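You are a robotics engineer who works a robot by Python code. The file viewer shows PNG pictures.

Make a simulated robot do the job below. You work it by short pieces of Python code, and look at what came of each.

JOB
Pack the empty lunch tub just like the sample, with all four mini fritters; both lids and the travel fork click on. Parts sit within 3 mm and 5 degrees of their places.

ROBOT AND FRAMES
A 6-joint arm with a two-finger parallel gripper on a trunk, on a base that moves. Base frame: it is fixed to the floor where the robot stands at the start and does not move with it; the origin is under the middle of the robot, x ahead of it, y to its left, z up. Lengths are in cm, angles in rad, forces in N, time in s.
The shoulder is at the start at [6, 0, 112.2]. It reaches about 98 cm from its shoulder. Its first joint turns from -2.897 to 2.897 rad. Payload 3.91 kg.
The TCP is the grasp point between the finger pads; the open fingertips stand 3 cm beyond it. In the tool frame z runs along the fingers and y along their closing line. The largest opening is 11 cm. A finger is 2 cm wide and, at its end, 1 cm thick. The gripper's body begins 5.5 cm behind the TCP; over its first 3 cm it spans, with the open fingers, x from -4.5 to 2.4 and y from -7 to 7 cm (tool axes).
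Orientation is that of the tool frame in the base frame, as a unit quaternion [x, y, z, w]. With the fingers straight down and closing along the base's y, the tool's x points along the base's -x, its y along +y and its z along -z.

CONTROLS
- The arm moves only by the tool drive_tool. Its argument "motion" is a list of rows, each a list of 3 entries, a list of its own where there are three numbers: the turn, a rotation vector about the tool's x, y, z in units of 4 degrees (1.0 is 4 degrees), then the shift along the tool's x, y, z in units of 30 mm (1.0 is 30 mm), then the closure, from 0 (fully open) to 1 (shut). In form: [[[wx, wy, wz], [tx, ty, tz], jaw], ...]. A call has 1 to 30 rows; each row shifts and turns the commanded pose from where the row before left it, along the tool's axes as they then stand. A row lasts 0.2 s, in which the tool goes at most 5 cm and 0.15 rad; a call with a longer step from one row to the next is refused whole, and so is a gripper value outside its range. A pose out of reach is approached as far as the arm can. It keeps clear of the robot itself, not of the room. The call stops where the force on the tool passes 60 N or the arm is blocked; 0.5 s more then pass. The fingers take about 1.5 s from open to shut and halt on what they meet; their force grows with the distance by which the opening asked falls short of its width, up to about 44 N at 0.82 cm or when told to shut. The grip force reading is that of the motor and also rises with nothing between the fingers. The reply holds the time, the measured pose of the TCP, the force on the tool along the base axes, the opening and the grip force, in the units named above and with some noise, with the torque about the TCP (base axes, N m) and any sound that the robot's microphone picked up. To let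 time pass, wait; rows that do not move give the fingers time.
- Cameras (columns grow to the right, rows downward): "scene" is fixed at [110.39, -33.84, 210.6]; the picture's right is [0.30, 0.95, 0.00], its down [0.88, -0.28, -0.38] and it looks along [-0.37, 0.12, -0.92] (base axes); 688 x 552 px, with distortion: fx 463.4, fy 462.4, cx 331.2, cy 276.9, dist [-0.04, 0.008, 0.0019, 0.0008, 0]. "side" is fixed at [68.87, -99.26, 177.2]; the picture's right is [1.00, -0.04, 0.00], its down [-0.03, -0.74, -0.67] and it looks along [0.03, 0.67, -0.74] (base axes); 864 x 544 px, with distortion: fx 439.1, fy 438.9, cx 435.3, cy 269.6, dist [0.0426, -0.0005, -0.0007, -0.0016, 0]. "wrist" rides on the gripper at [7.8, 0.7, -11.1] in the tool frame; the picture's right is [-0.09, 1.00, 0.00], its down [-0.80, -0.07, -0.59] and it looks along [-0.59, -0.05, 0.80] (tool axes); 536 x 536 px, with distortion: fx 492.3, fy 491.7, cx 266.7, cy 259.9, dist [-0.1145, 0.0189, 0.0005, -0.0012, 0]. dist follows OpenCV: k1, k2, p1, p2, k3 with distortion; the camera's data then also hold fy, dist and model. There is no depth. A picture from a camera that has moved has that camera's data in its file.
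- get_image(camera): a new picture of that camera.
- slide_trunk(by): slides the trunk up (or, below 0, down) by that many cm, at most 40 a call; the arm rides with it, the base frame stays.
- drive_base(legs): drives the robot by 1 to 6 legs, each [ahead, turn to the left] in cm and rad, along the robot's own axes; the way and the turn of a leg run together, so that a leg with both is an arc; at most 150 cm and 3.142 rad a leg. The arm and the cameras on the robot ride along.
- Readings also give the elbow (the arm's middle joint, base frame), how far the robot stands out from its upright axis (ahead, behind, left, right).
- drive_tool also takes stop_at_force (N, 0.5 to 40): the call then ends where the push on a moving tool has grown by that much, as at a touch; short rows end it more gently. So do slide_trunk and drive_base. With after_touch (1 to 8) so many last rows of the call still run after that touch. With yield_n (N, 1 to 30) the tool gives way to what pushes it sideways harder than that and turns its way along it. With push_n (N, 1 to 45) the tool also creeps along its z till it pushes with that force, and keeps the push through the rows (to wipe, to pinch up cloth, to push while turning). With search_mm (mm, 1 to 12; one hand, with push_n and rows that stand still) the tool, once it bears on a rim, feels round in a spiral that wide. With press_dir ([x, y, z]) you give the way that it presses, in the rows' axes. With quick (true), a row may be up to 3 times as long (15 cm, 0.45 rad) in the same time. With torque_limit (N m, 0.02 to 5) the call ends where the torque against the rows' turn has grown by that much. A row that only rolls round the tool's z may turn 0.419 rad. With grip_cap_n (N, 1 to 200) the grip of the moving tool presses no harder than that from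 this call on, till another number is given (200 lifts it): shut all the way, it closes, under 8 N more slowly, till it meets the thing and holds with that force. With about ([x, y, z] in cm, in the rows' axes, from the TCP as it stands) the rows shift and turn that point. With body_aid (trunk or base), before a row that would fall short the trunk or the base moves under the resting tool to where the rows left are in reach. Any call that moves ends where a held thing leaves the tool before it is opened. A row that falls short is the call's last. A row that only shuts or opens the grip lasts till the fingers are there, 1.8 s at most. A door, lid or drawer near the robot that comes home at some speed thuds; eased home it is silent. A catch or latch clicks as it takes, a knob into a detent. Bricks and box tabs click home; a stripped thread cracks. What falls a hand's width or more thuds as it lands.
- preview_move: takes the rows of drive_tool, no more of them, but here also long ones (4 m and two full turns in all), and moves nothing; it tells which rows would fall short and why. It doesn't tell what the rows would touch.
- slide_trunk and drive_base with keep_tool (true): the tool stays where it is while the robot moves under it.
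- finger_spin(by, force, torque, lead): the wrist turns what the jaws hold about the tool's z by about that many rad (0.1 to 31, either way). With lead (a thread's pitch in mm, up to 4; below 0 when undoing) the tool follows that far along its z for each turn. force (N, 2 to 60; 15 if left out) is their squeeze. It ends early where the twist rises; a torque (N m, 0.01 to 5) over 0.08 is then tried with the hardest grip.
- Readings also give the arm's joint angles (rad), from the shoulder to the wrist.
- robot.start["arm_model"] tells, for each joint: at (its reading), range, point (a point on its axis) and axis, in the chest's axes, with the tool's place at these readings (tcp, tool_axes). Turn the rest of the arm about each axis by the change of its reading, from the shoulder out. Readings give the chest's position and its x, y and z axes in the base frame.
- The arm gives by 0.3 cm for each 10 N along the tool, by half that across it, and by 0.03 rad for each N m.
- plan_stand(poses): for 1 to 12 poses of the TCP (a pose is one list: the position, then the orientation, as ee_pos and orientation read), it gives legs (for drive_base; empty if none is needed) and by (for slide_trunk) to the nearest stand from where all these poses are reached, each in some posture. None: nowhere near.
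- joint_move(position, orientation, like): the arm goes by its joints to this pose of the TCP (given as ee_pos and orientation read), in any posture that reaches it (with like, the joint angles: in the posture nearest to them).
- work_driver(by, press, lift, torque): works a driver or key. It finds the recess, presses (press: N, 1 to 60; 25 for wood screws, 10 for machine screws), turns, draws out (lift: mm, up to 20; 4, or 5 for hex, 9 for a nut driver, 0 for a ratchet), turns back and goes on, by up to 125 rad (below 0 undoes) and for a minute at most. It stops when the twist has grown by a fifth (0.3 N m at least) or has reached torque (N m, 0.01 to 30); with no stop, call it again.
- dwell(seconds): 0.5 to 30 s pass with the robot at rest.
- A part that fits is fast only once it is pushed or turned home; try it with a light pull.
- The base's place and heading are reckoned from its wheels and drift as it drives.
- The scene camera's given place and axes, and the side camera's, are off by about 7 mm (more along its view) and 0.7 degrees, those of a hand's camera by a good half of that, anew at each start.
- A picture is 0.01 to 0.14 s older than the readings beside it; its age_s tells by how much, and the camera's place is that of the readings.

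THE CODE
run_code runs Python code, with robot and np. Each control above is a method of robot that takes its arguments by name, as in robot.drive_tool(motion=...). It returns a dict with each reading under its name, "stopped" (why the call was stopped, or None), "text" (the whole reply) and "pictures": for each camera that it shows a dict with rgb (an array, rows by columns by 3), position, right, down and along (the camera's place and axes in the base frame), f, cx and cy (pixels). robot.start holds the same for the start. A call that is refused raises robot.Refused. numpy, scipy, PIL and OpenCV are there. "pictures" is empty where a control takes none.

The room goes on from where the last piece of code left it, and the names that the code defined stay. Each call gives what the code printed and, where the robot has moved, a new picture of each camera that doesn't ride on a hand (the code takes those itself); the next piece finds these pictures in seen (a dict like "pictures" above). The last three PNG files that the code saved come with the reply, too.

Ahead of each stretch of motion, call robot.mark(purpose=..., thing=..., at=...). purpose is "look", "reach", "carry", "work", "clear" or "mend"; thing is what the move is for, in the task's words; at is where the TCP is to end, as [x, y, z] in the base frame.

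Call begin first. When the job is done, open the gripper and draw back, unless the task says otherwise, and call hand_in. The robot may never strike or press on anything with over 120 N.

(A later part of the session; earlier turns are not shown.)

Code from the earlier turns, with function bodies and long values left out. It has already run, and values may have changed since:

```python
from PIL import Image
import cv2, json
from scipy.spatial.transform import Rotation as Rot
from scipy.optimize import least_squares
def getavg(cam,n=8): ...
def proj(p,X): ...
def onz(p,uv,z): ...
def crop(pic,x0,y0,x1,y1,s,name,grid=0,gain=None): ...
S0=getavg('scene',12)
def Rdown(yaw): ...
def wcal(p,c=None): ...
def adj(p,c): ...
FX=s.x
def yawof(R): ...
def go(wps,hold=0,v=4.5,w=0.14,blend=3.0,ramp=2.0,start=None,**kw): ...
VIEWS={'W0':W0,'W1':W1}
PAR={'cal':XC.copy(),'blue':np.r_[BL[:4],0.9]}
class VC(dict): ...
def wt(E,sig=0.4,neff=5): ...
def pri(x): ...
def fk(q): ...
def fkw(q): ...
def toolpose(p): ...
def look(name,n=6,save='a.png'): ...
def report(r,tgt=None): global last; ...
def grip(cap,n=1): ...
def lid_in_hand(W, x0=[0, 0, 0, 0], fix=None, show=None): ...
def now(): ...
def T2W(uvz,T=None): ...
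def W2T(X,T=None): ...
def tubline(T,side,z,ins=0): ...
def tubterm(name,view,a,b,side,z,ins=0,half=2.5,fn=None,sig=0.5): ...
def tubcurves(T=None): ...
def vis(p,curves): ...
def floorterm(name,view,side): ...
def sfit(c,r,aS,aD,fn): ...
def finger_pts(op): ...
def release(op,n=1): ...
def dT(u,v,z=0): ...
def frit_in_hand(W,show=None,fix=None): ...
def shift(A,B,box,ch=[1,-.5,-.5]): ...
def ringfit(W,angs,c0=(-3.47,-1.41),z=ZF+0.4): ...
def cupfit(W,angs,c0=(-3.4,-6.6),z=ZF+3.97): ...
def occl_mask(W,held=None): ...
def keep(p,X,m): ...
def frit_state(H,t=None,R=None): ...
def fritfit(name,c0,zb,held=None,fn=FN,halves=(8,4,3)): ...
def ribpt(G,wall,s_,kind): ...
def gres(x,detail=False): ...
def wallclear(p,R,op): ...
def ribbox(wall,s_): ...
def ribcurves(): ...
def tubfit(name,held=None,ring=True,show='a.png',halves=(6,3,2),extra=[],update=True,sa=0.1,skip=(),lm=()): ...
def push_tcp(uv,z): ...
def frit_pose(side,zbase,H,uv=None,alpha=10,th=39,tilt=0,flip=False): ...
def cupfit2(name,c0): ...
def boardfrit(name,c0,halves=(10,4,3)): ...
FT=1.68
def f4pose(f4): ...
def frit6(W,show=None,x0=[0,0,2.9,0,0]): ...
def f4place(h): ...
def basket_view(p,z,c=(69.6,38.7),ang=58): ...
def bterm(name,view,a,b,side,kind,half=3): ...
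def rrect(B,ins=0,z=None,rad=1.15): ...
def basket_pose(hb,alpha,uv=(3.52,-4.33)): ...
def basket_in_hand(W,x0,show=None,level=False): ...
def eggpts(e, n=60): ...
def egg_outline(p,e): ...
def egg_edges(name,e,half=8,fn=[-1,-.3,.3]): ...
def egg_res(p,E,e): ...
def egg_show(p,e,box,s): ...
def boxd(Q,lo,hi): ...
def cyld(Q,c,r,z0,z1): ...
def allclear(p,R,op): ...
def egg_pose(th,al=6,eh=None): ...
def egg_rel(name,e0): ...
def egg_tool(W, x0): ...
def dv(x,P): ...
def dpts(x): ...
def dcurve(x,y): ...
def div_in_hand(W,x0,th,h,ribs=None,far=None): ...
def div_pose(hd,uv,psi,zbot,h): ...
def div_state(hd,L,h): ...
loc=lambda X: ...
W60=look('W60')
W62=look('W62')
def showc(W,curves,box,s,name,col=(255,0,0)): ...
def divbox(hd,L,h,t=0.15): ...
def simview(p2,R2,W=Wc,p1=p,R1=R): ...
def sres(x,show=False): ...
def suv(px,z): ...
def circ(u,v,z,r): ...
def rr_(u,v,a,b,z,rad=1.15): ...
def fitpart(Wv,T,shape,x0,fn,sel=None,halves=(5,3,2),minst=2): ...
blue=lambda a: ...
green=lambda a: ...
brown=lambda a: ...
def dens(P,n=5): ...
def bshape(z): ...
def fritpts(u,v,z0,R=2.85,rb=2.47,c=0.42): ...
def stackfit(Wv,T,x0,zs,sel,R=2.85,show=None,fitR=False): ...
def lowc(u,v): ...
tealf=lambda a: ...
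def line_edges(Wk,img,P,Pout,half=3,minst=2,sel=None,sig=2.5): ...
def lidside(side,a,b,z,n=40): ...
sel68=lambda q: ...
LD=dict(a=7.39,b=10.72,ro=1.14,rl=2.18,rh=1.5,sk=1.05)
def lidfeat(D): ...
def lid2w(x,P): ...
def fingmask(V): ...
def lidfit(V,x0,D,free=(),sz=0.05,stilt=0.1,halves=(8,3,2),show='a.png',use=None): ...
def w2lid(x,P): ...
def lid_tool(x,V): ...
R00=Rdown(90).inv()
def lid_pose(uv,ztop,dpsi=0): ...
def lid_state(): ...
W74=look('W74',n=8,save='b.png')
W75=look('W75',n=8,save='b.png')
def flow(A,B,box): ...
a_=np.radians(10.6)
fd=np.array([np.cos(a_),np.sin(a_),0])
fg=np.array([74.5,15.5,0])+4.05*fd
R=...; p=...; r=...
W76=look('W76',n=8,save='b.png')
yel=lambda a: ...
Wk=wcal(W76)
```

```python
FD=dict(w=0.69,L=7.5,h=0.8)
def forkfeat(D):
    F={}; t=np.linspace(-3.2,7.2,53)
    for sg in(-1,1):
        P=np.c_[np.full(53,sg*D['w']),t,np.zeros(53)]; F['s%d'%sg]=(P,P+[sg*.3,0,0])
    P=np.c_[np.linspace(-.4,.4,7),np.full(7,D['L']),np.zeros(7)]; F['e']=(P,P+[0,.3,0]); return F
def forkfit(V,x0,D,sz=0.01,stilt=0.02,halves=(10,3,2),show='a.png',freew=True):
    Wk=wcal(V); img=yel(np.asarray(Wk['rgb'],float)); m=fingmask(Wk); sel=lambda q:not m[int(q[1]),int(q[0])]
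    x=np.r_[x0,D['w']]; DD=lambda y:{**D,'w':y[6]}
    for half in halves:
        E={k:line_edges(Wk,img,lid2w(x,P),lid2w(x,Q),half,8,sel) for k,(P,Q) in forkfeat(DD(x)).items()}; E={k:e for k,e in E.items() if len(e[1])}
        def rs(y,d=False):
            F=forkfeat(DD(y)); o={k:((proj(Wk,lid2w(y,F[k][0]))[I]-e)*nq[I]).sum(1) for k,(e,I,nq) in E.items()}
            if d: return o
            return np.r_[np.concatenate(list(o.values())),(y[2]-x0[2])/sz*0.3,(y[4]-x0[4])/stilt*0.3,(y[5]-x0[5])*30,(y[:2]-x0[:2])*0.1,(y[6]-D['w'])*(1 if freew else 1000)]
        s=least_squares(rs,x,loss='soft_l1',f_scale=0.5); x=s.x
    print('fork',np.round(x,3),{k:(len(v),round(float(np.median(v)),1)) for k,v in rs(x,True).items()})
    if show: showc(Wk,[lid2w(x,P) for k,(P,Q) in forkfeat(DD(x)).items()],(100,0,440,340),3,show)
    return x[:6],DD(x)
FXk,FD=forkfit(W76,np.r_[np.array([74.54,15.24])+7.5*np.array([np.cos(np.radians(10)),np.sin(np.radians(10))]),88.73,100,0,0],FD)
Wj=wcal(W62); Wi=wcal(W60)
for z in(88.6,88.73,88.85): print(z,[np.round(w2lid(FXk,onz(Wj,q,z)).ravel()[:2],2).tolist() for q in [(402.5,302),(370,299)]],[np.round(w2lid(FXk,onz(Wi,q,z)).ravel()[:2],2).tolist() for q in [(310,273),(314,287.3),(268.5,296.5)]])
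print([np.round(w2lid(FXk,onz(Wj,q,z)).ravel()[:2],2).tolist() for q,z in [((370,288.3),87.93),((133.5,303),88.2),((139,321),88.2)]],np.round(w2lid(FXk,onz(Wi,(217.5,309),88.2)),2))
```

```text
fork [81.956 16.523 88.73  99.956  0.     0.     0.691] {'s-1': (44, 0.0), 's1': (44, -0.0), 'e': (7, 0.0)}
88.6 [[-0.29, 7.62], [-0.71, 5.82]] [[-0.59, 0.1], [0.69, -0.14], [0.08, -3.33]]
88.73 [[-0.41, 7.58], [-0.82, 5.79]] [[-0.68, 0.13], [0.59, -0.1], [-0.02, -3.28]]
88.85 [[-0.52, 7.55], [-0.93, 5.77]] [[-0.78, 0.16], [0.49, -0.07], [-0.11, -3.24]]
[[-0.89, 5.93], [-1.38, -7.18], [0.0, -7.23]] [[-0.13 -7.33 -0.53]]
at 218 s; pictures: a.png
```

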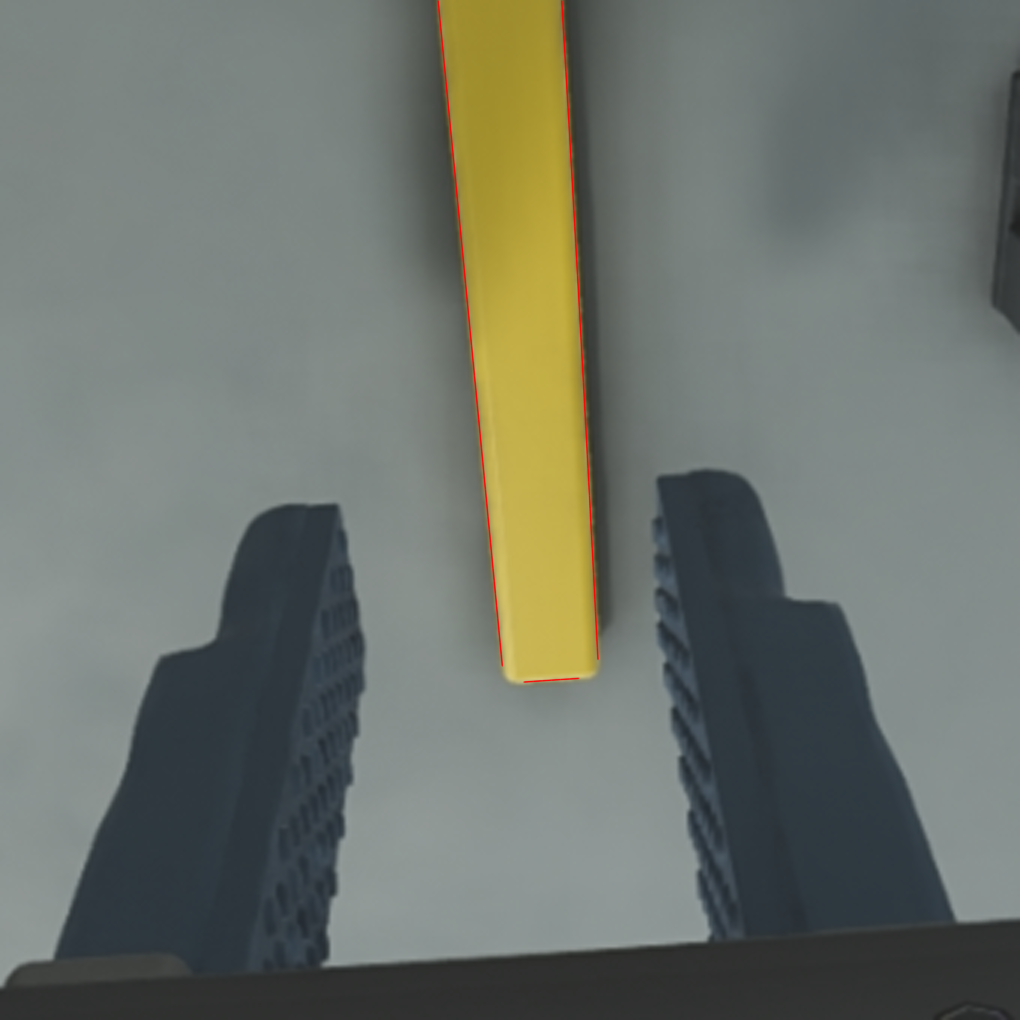

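```python
g=lid2w(FXk,[0,3.45,0]); yw=FXk[3]+90
r=go([(np.array([g[0],g[1],92.3]),Rdown(yw),2.6),(np.array([g[0],g[1],91.25]),Rdown(yw),2.6)],hold=1,v=0.45,blend=0.2,stop_at_force=3)
W77=look('W77',n=8,save=None)
FXk,FD2=forkfit(W77,FXk,FD)
fp,fR=lid_tool(FXk,W77); print(np.round(fp,2),np.round(np.degrees((R00.inv()*fR).as_rotvec()),2))
```

```text
t 220.6 stop: None | p [78.59 15.88 91.14] yaw -169.95 lean [-0.21 -0.06] | F [0.0, -0.4, -0.1] T [0.01, 0.03, -0.01] open 2.62 grip 0.0
    err [ 0.03 -0.04 -0.11] [-0.06  0.21  0.1 ] ee-fk [ 0.1  -0.03 -0.02] cam-fk [-0.02 -0.06  0.03] [-0.06 -0.02  0.09] trunk 6.3
fork [81.986 16.481 88.73  99.913 -0.001  0.     0.679] {'s-1': (48, -0.1), 's1': (48, -0.0), 'e': (7, -0.0)}
[3.46 0.   2.4 ] [-0.22 -0.02 -0.14]
at 221 s; pictures: scene, side, a.png
```

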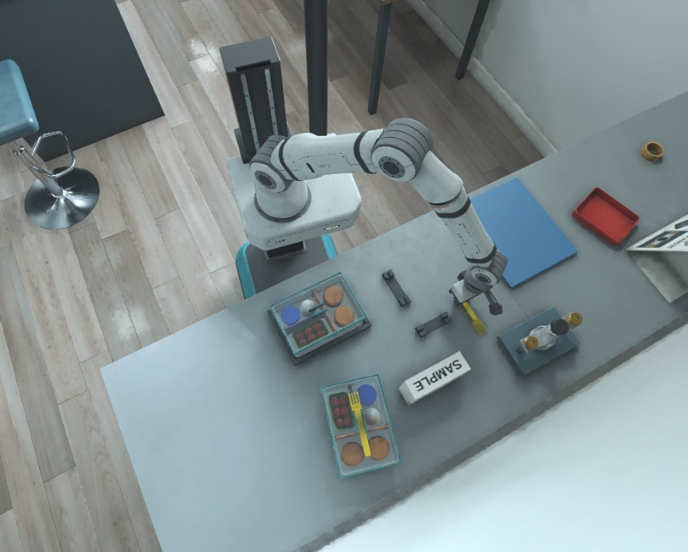

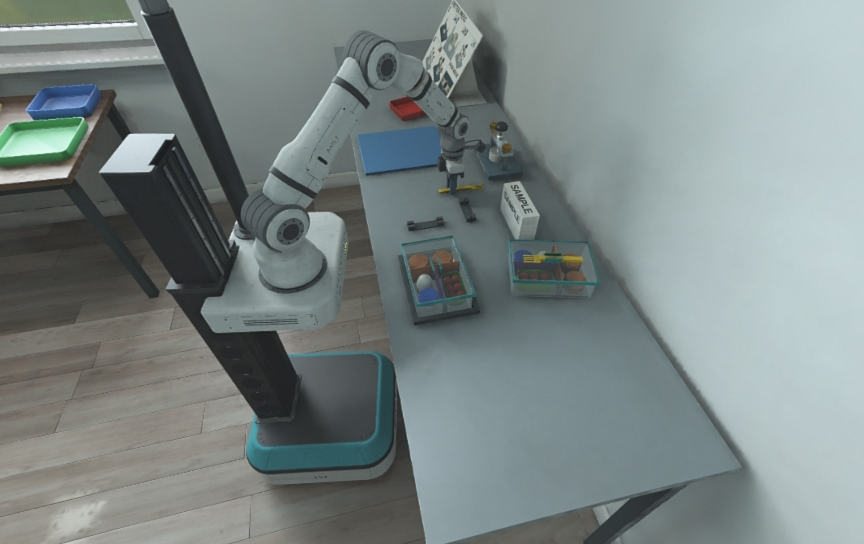

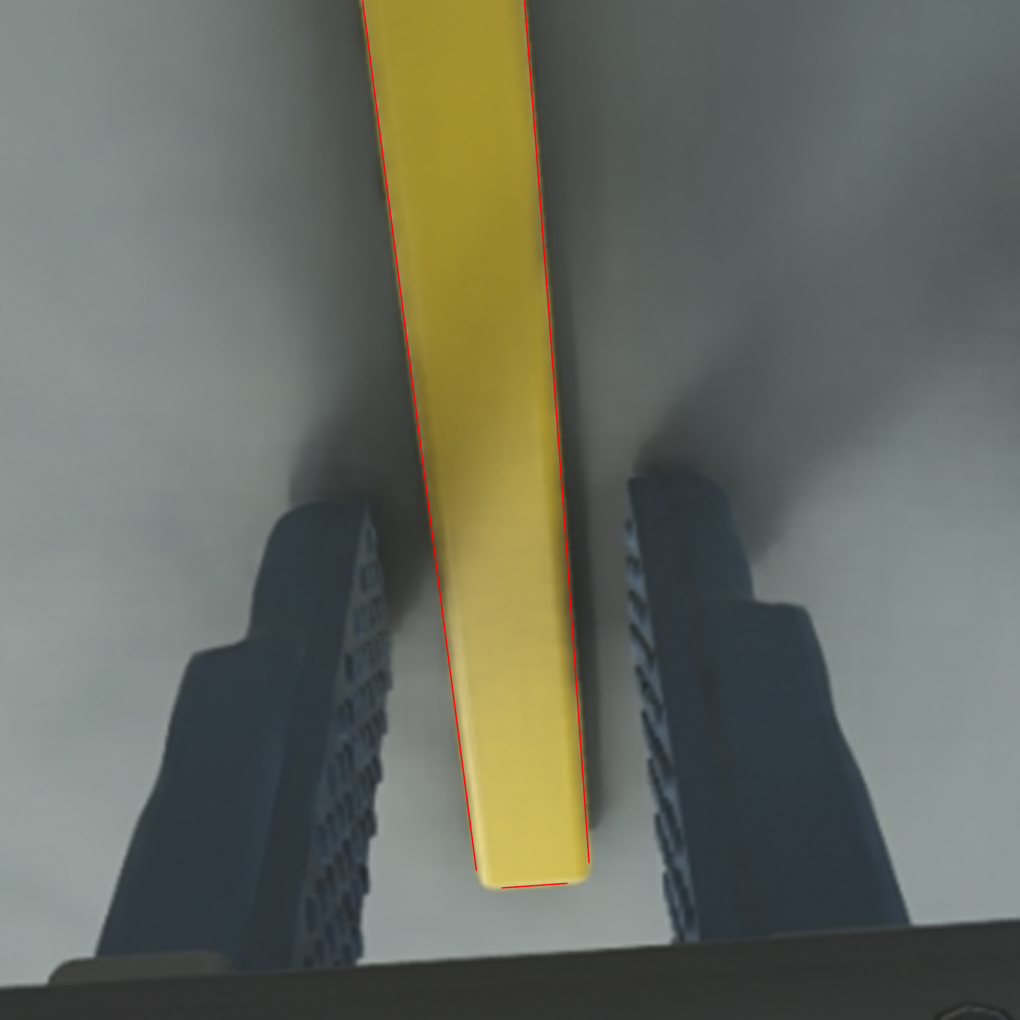

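```python
r=grip(42)
W78=look('W78',n=6,save=None)
FXk,FD2=forkfit(W78,FXk,FD,halves=(4,2),show=None)
fp,fR=lid_tool(FXk,W78); print(np.round(fp,2),np.round(np.degrees((R00.inv()*fR).as_rotvec()),2))
PAR['tub'][:3]=[71.64,-24.05,10.25]
def fork_pose(uv,ztop,dpsi=0,pitch=0):
    T=PAR['tub']; c=T2W(np.array([[uv[0],uv[1],ztop]]))[0]; Rl=Rot.from_euler('z',T[2]+dpsi,degrees=True)*Rot.from_euler('x',pitch,degrees=True)
    Rt=Rl*fR.inv(); return c-Rt.apply(fp),Rt
def fork_state():
    p,R=now(); c=p+R.apply(fp); Rl=R*fR
    return np.round(W2T(c).ravel(),2), np.round(np.degrees((Rot.from_euler('z',-PAR['tub'][2],degrees=True)*Rl).as_rotvec()),2)
pt_,Rt_=fork_pose((0,0),97.6); print(pt_,yawof(Rt_))
if 0.9<r['opening']<1.6 and r['grasp_force']>20:
    robot.mark(purpose="carry",thing="travel fork",at=list(map(float,fork_pose((0,0),95.45)[0])))
    p,R=now()
    r=go([(np.array([p[0],p[1],96.0]),R,None),(np.array([75.5,3.0,102.0]),Rdown(150),None),(np.array([pt_[0],pt_[1],102.0]),Rt_,None),(pt_,Rt_,None)],hold=1,v=4.0,blend=1.8)
W79=look('W79',n=10,save='b.png')
print(fork_state())
```

```text
t 221.4 stop: None | p [78.47 15.93 91.2 ] yaw -169.95 lean [-0.21 -0.06] | F [-0.5, 0.0, -0.4] T [0.0, -0.01, -0.01] open 1.26 grip 44.4
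     ee-fk [ 0.14 -0.04 -0.  ] cam-fk [ 0.1 -0.   0. ] [-0.01 -0.11 -0.01] trunk 6.3
   >> mean force: [-0.02, 0.1, -0.2]
fork [81.887 16.532 88.73  99.459 -0.01  -0.     0.677] {'s-1': (47, -0.1), 's1': (40, 0.1), 'e': (7, 0.0)}
[3.48 0.01 2.46] [-0.23 -0.02 -0.59]
[ 70.9951821  -20.64229911 100.07237363] 100.84215735681566
t 224.9 stop: None | p [ 70.98 -20.6   99.94] yaw 100.73 lean [-0.28  0.33] | F [-0.3, -0.6, 0.2] T [-0.02, 0.03, -0.02] open 1.26 grip 44.5
    err [-0.01  0.04 -0.13] [ 0.1   0.22 -0.11] ee-fk [ 0.03 -0.09 -0.04] cam-fk [ 0.03  0.11 -0.09] [-0.02 -0.11  0.03] trunk 6.3
(array([-0.02,  0.05, 97.46]), array([ 0.14,  0.2 , -0.11]))
at 225 s; pictures: scene, side, b.png
```

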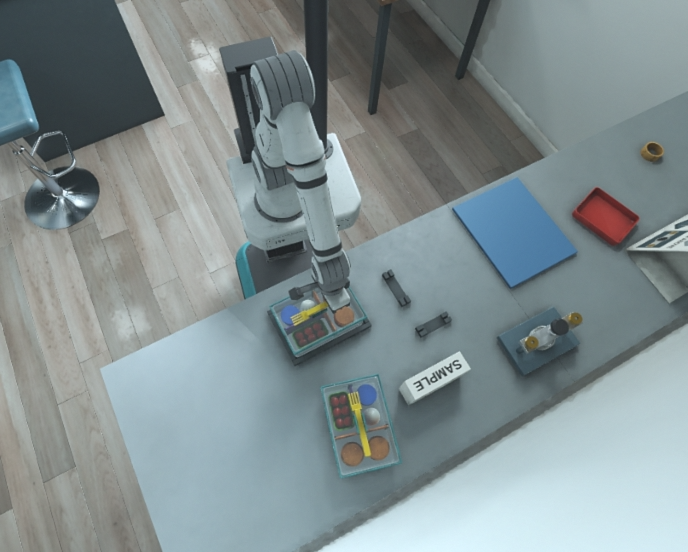

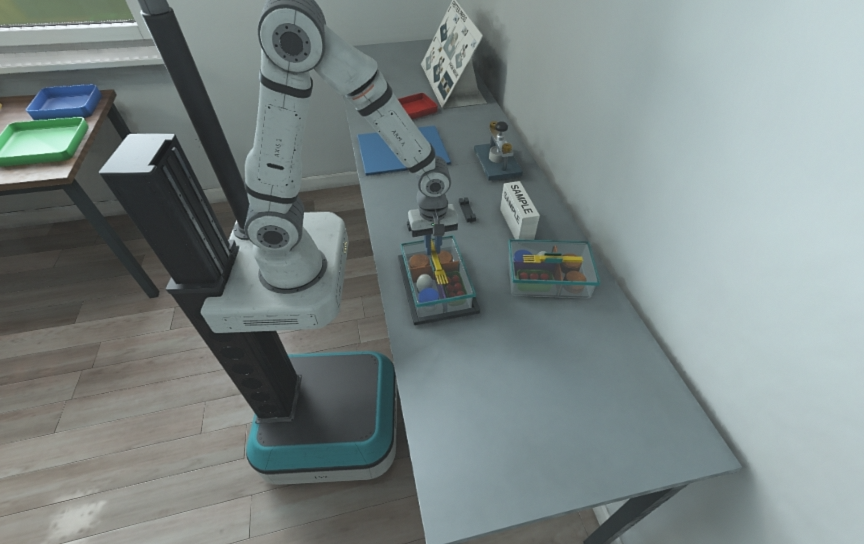

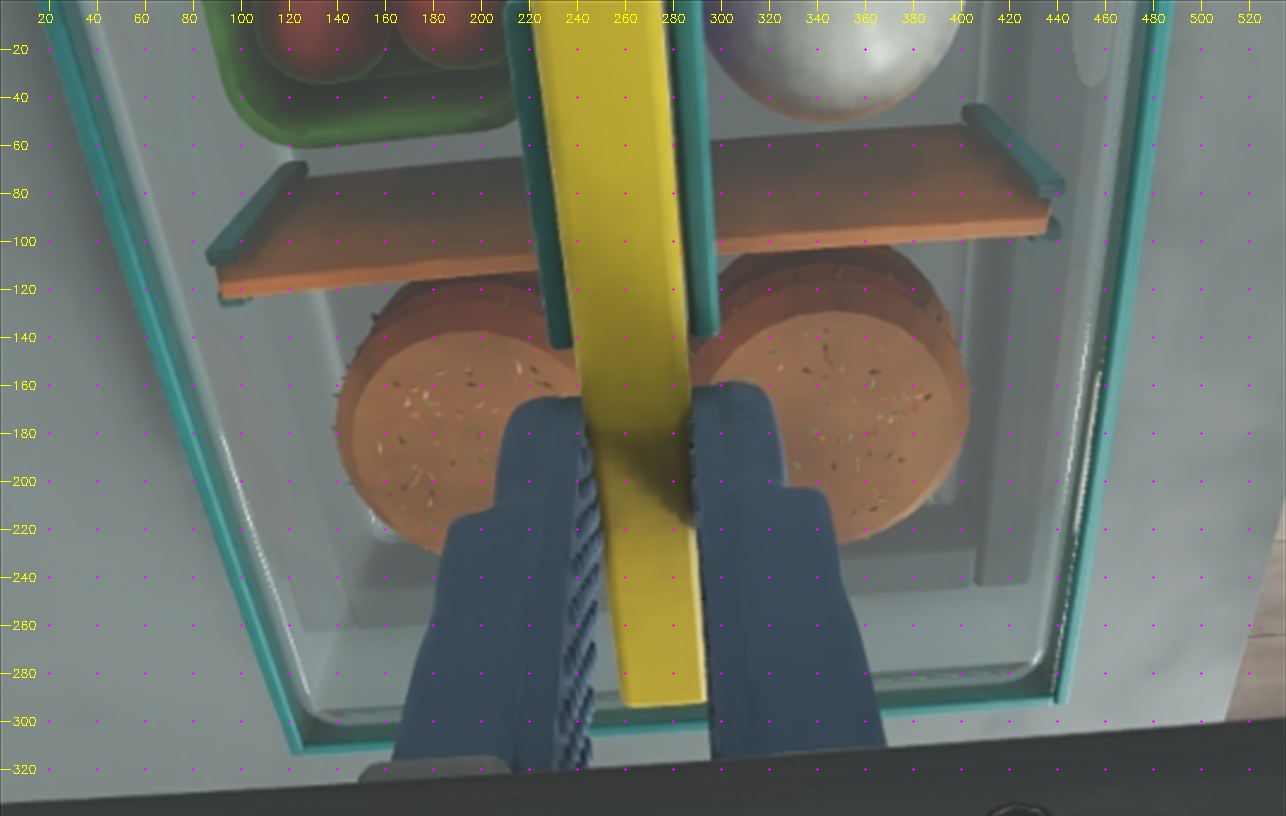

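```python
p,R=now()
LW,_=lidfit(W79,np.array([71.64,-24.05,94.65,10.25,0,0]),LD,sz=1,stilt=0.2,show='a.png',halves=(5,3,2))
st=fork_state()
x0=np.r_[p+R.apply(fp),PAR['tub'][2]+st[1][2],st[1][0],st[1][1]]
FW,_=forkfit(W79,x0,FD,halves=(4,2),show=None)
FW2,_=forkfit(W79,x0,FD,halves=(4,2),show=None,stilt=10)
print('fork in lid frame',np.round(w2lid(LW,FW[:3]),2),np.round(FW[3]-LW[3],2))
for V in(W77,W78,W79):
    a=yel(np.asarray(V['rgb'],float)); pr=a[284:304,270:282].mean(1); g_=-np.gradient(pr); g_=np.clip(g_-0.3*g_.max(),0,None)
    row_=a[8:14,205:300].mean(0); hm=(row_.max())/2
    print('end row',round(284+(g_*np.arange(20)).sum()/g_.sum(),2))
for V in(W77,W78):
    pp,RR=V['pose']; forkfit(V,np.r_[pp+RR.apply(fp),99.7,0,0],FD,halves=(4,2),show=None,stilt=10)
S4=adj(getavg('scene',6),FX[:6]); D4=adj(getavg('side',6),FX[6:])
P=lid2w(FW,np.array([[-1.2,-7.5,-0.55],[1.2,-7.5,-0.55],[1.2,-3.3,-0.4],[-1.2,-3.3,-0.4],[-1.2,-7.5,-0.55]]))+[0.3,0.6,0]
Lr=lid2w(LW,np.array([[-7.39,-10.72,0],[7.39,-10.72,0],[7.39,10.72,0],[-7.39,10.72,0],[-7.39,-10.72,0]]))+[0.3,0.6,0]
a=showc(S4,[P,Lr],(262,270,372,370),6,None); b=showc(D4,[P,Lr],(385,228,495,328),6,None)
Image.fromarray(np.hstack([a,b])).save('b.png')
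```

```text
lid [ 71.6  -23.99  94.64  10.44  -0.47   0.17] {'+u': (25, 0.0), '-u': (23, -0.1), '+v': (18, 0.1), 'ro-1': (10, -0.5), 'rf-1': (3, -0.4), 'ro1': (10, -0.8), 'rf1': (3, 0.1)}
fork [ 71.608 -23.989  97.46   10.681   0.139   0.2     0.692] {'s-1': (24, -0.0), 's1': (32, -0.0), 'e': (7, 0.0)}
fork [ 71.578 -23.825  97.46   10.565  -1.334   0.2     0.692] {'s-1': (24, 0.0), 's1': (31, -0.0), 'e': (7, -0.0)}
fork in lid frame [ 0.   -0.02  2.82] 0.25
end row 294.91
end row 293.4
end row 293.61
fork [81.85  16.46  88.667 99.878 -0.728 -0.     0.684] {'s-1': (48, -0.1), 's1': (49, -0.0), 'e': (7, -0.0)}
fork [81.369 16.446 88.73  99.274 -4.484 -0.     0.682] {'s-1': (51, -0.0), 's1': (42, -0.0), 'e': (7, 0.0)}
at 225 s; pictures: a.png, b.png
```

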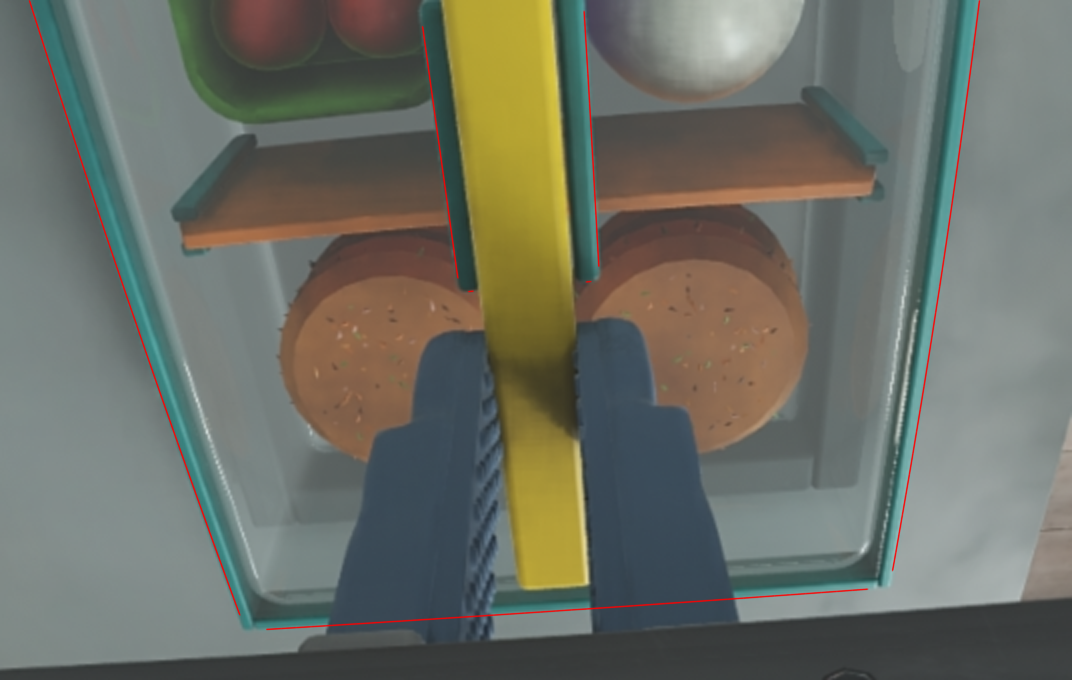

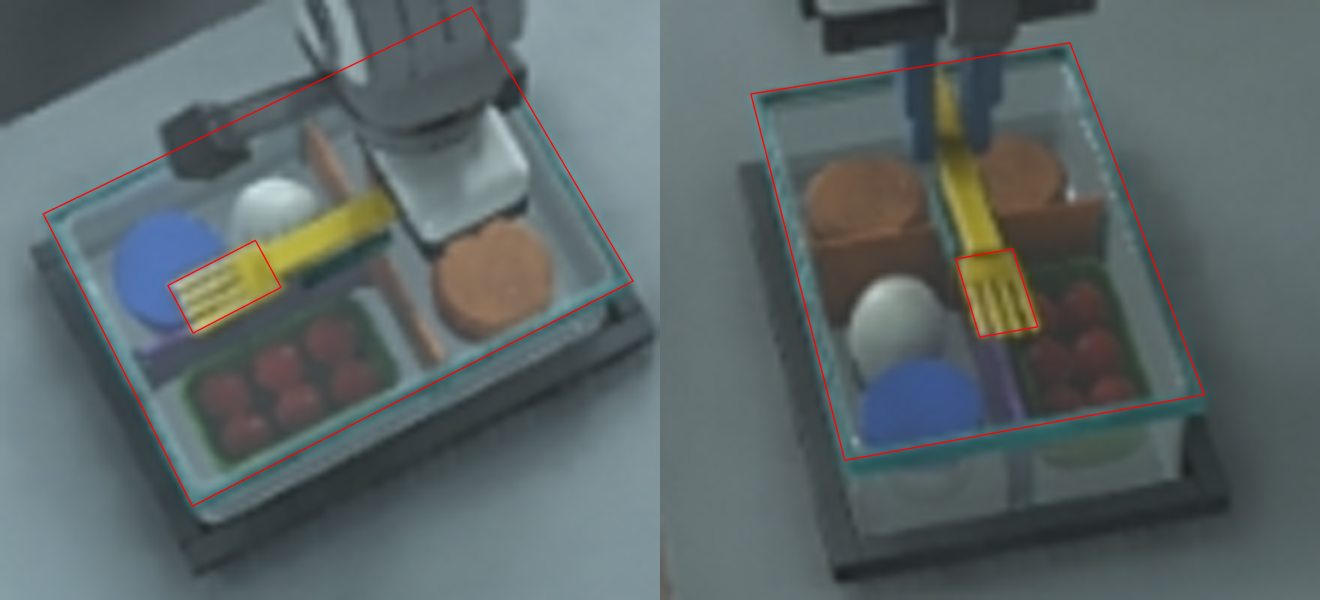

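```python
fp,fR=lid_tool(FW,W79)
PAR['tub'][:3]=[LW[0],LW[1]-0.02,LW[3]]
pa,Ra=fork_pose((0,0),97.2); pb,Rb=fork_pose((0,0),95.2)
r=go([(pa,Ra,None),(pb,Rb,None)],v=0.18,blend=0.1,stop_at_force=4)
print(fork_state())
W80=look('W80',n=8,save='b.png')
def both(V):
    p,R=now(); st=fork_state()
    LW,_=lidfit(V,np.r_[PAR['tub'][:2],94.65,PAR['tub'][2],0,0],LD,sz=1,stilt=0.2,show=None,halves=(5,3,2))
    FW,_=forkfit(V,np.r_[p+R.apply(fp),PAR['tub'][2]+st[1][2],st[1][0],st[1][1]],FD,halves=(4,2),show=None)
    a=yel(np.asarray(V['rgb'],float)); pr=a[280:308,270:282].mean(1); g_=-np.gradient(pr); g_=np.clip(g_-0.3*g_.max(),0,None)
    print('fork in lid frame',np.round(w2lid(LW,FW[:3]),2),np.round(FW[3]-LW[3],2),'end row',round(280+(g_*np.arange(28)).sum()/g_.sum(),2)); return LW,FW
LW,FW=both(W80)
```

```text
t 228.2 stop: stopped in row 14: the force on the tool changed by as much as was asked; the commanded pose now lies on the row's line, as far along as the tool got | p [ 70.95 -20.73  98.08] yaw 100.73 lean [0.07 0.19] | F [-0.6, -0.2, 1.1] T [-0.03, 0.09, 0.0] open 1.26 grip 44.4
    err [-0.03 -0.12  0.41] [-0.04 -0.13  0.25] ee-fk [ 0.16 -0.05 -0.04] cam-fk [ 0.06  0.08 -0.11] [-0.05 -0.   -0.02] trunk 6.3
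   >> heard: snap
   >> stopped in row 14: the force on the tool changed by as much as was asked; the commanded pose now lies on the row's line, as far along as the tool got
(array([-0.03, -0.11, 95.61]), array([-0.06, -0.12,  0.25]))
lid [ 71.57 -24.01  94.66  10.46  -0.21   0.16] {'+u': (21, 0.1), '-u': (21, 0.0), 'ro-1': (9, -0.6), 'rf-1': (3, -0.4), 'rn-1': (2, -0.6), 'ro1': (10, -0.5)}
fork [ 71.56  -24.146  95.615  10.625  -0.059  -0.12    0.706] {'s-1': (8, -0.2), 's1': (14, -0.0), 'e': (7, -0.0)}
fork in lid frame [-0.04 -0.14  0.96] 0.16 end row 293.45
at 228 s; pictures: scene, side, b.png
```

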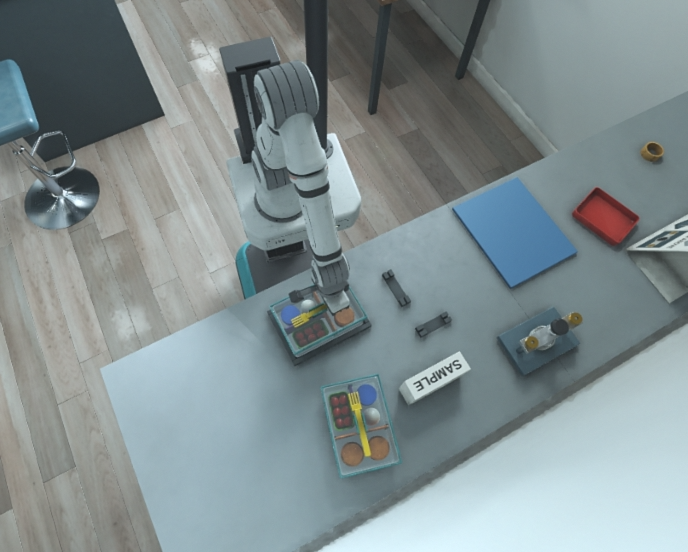

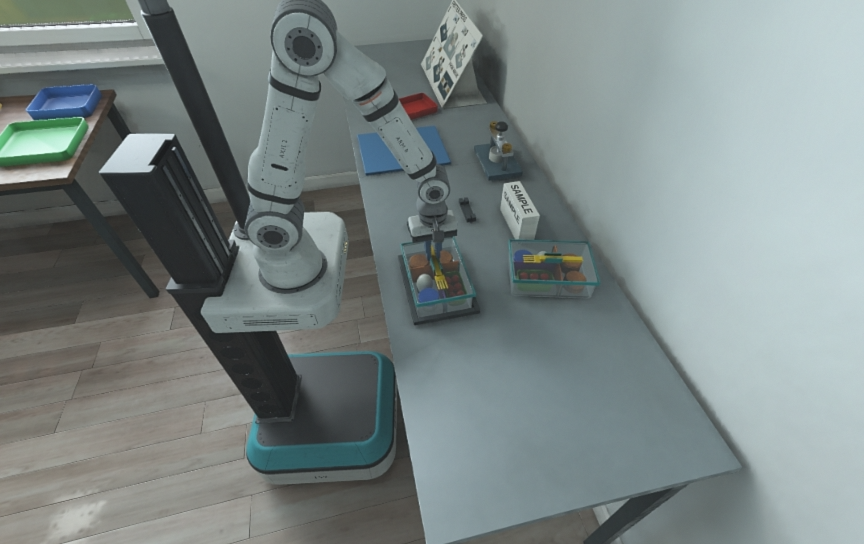

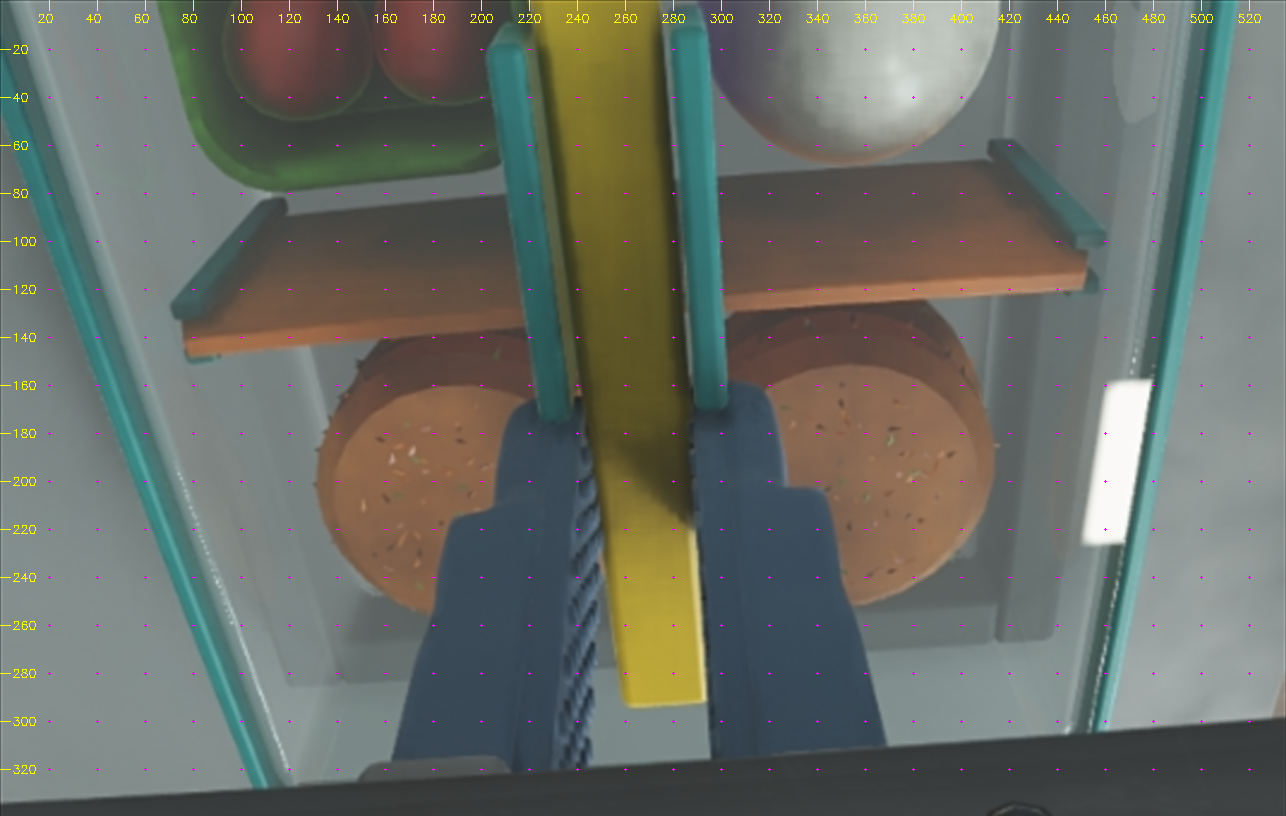

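```python
p,R=now()
robot.mark(purpose="work",thing="travel fork",at=list(map(float,p)))
r=go([(p+[0,0,-0.6],R,None)],v=0.12,stop_at_force=9)
print(fork_state())
W81=look('W81',n=6,save=None); both(W81)
p,R=now()
r=go([(p+[0,0,0.4],R,None)],v=0.07,hold=2,stop_at_force=max(2.5,float(r['ft_force'][2])+2.0))
print(fork_state())
W82=look('W82',n=6,save='b.png'); both(W82)
print('tub shift in picture px',flow(W80,W81,(70,110,130,160)),flow(W81,W82,(70,110,130,160)),flow(W81,W82,(410,90,460,130)))
```

```text
t 229.7 stop: stopped in row 5: the force on the tool changed by as much as was asked; the commanded pose now lies on the row's line, as far along as the tool got | p [ 70.95 -20.73  98.08] yaw 100.73 lean [0.07 0.19] | F [-0.2, -0.5, 1.2] T [-0.01, 0.09, 0.0] open 1.26 grip 43.9
    err [0.  0.  0.6] [0. 0. 0.] ee-fk [ 0.15 -0.04 -0.04] cam-fk [ 0.06  0.08 -0.11] [-0.05 -0.03 -0.03] trunk 6.2
   >> stopped in row 5: the force on the tool changed by as much as was asked; the commanded pose now lies on the row's line, as far along as the tool got
(array([-0.03, -0.11, 95.61]), array([-0.06, -0.12,  0.25]))
lid [ 71.57 -24.    94.65  10.49  -0.16   0.18] {'+u': (21, 0.0), '-u': (21, 0.0), 'ro-1': (9, -0.5), 'rf-1': (3, 0.0), 'ro1': (10, -0.5)}
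fork [ 71.553 -24.147  95.615  10.545  -0.06   -0.12    0.708] {'s-1': (6, -0.1), 's1': (14, -0.1), 'e': (7, -0.0)}
fork in lid frame [-0.05 -0.15  0.96] 0.05 end row 293.45
t 231.3 stop: stopped in row 5: the force on the tool changed by as much as was asked; the commanded pose now lies on the row's line, as far along as the tool got | p [ 70.95 -20.73  98.08] yaw 100.73 lean [0.07 0.19] | F [-0.2, -0.9, 0.0] T [-0.01, 0.08, -0.05] open 1.26 grip 44.0
    err [ 0.   0.  -0.4] [0. 0. 0.] ee-fk [ 0.14 -0.04 -0.04] cam-fk [ 0.04  0.08 -0.11] [-0.04 -0.04 -0.06] trunk 6.3
   >> stopped in row 5: the force on the tool changed by as much as was asked; the commanded pose now lies on the row's line, as far along as the tool got
(array([-0.03, -0.11, 95.61]), array([-0.06, -0.12,  0.25]))
lid [ 71.58 -24.01  94.66  10.49  -0.26   0.2 ] {'+u': (21, 0.1), '-u': (21, 0.1), 'ro-1': (9, -0.6), 'rf-1': (3, -0.5), 'rn-1': (2, -0.7), 'ro1': (10, -0.5)}
fork [ 71.554 -24.147  95.615  10.596  -0.06   -0.12    0.711] {'s-1': (7, -0.0), 's1': (13, -0.1), 'e': (7, -0.0)}
fork in lid frame [-0.05 -0.14  0.96] 0.1 end row 293.47
tub shift in picture px [0.08 0.05] [-0.05  0.02] [-0.02 -0.04]
at 231 s; pictures: scene, side, b.png
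```

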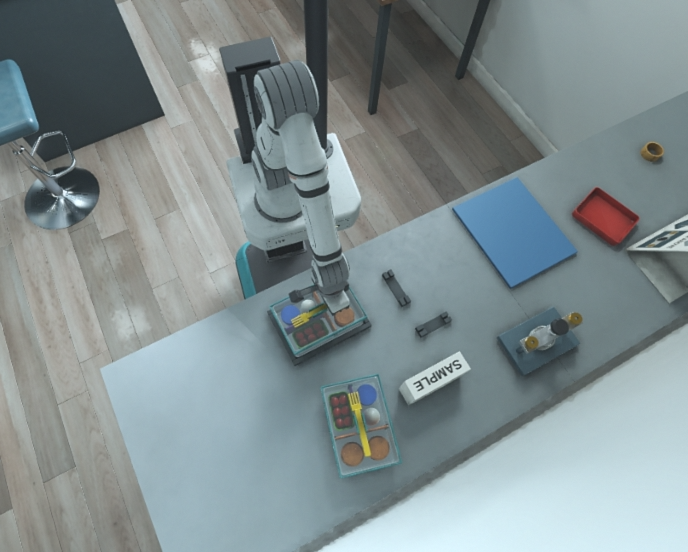

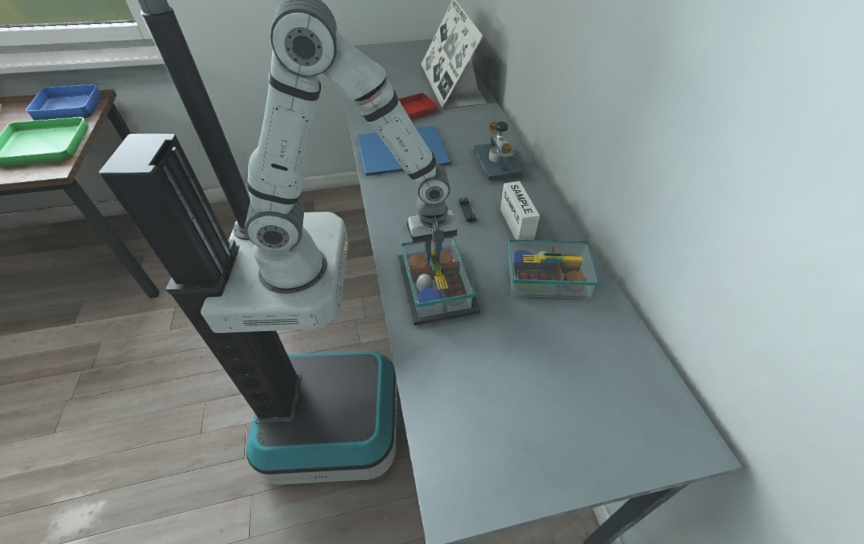

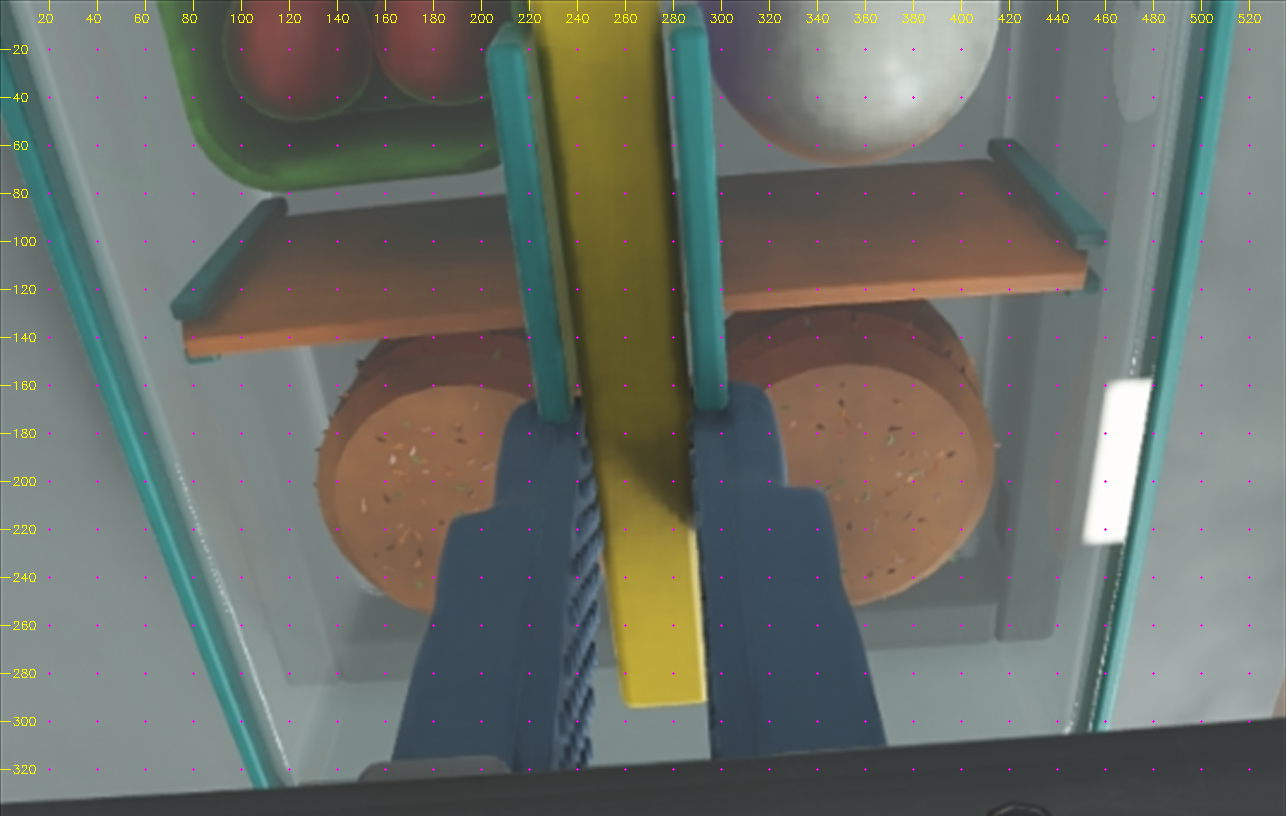

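```python
p,R=now()
q=T2W(np.array([[-2.5,-10.0,113.0]]))[0]
robot.mark(purpose="clear",thing="travel fork",at=list(map(float,q)))
r=release(3.4)
if r['opening']>3.0 and r['grasp_force']<5:
    p,R=now()
    r=go([(np.array([p[0],p[1],103.0]),R,4.0),(q,Rdown(93),11.0)],hold=1,blend=2.0)
W83=look('W83',n=10,save='b.png')
```

```text
t 232.0 stop: None | p [ 70.99 -20.73  98.08] yaw 100.62 lean [0.19 0.19] | F [0.4, 0.0, -0.6] T [0.04, 0.01, -0.03] open 3.38 grip 0.1
     ee-fk [ 0.11 -0.03 -0.06] cam-fk [ 0.02  0.09 -0.13] [-0.07  0.09  0.07] trunk 6.3
   >> mean force: [-0.06, -0.13, 0.34]
t 234.1 stop: None | p [ 70.84 -34.28 112.9 ] yaw 92.72 lean [-0.12  0.27] | F [-0.8, 0.5, 0.0] T [0.02, 0.02, 0.01] open 10.99 grip 0.1
    err [-0.11  0.03 -0.1 ] [ 0.27  0.12 -0.27] ee-fk [ 0.07 -0.03 -0.01] cam-fk [-0.04  0.02  0.05] [-0.1  -0.05  0.02] trunk 6.3
at 234 s; pictures: scene, side, b.png
```

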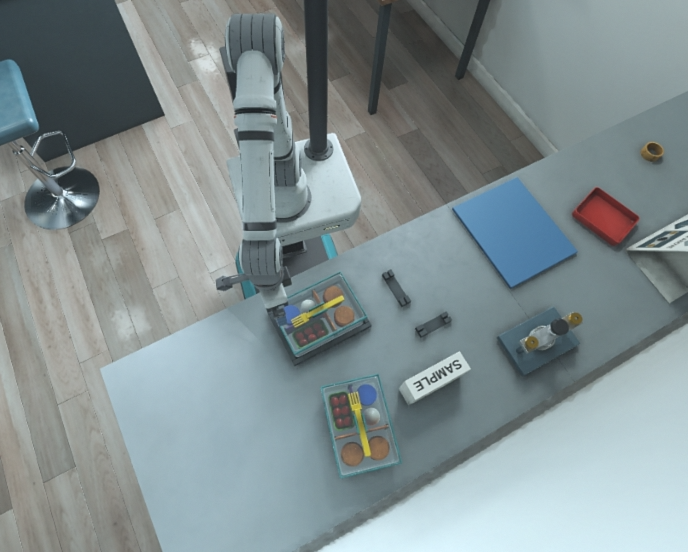

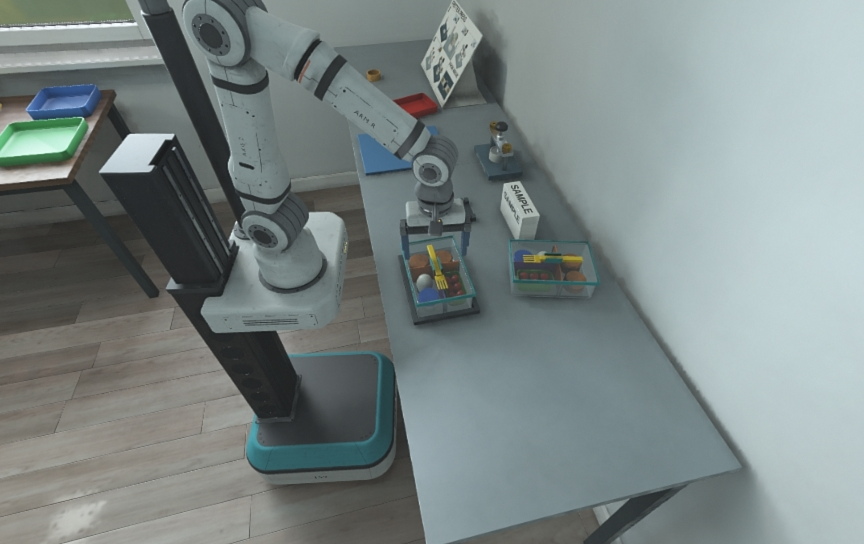

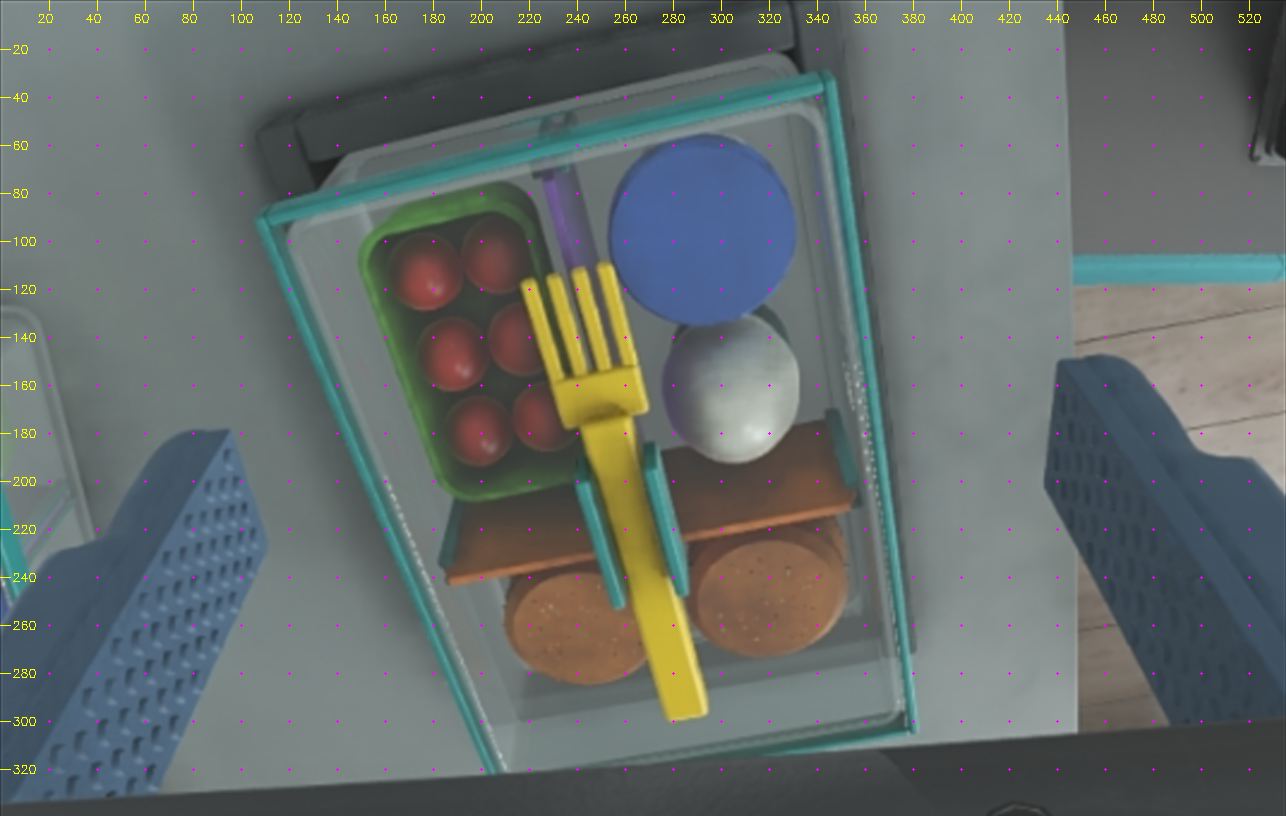

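```python
Wk=wcal(W83)
LW,_=lidfit(W83,np.r_[PAR['tub'][:2],94.65,PAR['tub'][2],0,0],LD,sz=1,stilt=0.2,show=None,halves=(4,2,2))
TF=np.array([LW[0],LW[1],LW[3],7.035,10.343,94.2]); dz=LW[2]-94.6
f_=lambda q,z:np.round(w2lid(LW,onz(Wk,q,LW[2]+z)).ravel()[:2],2).tolist()
print('lid corners',f_((106.5,91),0),f_((347.5,34),0),f_((381.3,305),0))
print('fork end',f_((286,299),0.8),'tines',f_((219.5,116),0.05),f_((251,108.7),0.05),'step',f_((252.3,176),0.8))
print('cup',fitpart(W83,TF,lambda x:circ(x[0],x[1],91.9+dz,2.57),[-3.5,-6.7],blue,lambda q:q[1]>108 or q[0]>322))
print('basket',fitpart(W83,TF,bshape(91.75+dz),[3.5,-4.2,0],green,lambda q:(q[1]>115 and q[0]<190) or (q[1]>198 and q[0]<234) or (95<q[1]<112 and q[0]>215)))
for u_,sel in((3.2,lambda q:q[1]>255 and q[0]<262),(-3.2,lambda q:q[1]>245 and q[0]>292)):
    print('top fritter',stackfit(W83,TF,(u_,6.15),(88.15+FT+dz,),sel,R=2.8))
print('orange',[np.round(W2T(onz(Wk,q,93.68+dz),TF).ravel()[:2],2).tolist() for q in[(187,241.5),(353.5,210)]])
S5=getavg('scene',4); D5=getavg('side',4)
u8=lambda V:np.clip(V['rgb'],0,255).astype(np.uint8)
Image.fromarray(np.hstack([u8(S0),u8(S5)])).save('a.png')
Image.fromarray(cv2.resize(u8(D5)[215:335,385:615],None,fx=6,fy=6,interpolation=cv2.INTER_CUBIC)).save('c.png')
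```

```text
lid [ 71.46 -23.96  94.55  10.43  -0.11  -0.17] {'+u': (36, -0.0), '-u': (40, -0.0), '+v': (1, -0.0), 'ro-1': (10, -1.4), 'rf-1': (3, 0.3), 'rn-1': (3, 0.7), 'ro1': (10, -0.7), 'rf1': (3, 0.2)}
lid corners [7.34, -10.72] [-7.36, -10.65] [-7.28, 10.59]
fork end [0.02, 7.47] tines [1.08, -7.55] [-0.93, -7.56] step [0.0, -3.42]
cup (array([-3.48, -6.66]), 42, 0.22)
basket (array([ 3.66, -4.39, -0.49]), 63, 0.04)
top fritter (array([3.24, 6.05, 2.8 ]), 31, 0.02)
top fritter (array([-3.08,  6.16,  2.8 ]), 32, 0.49)
orange [[6.37, 1.63], [-6.21, 1.71]]
at 234 s; pictures: a.png, c.png
```

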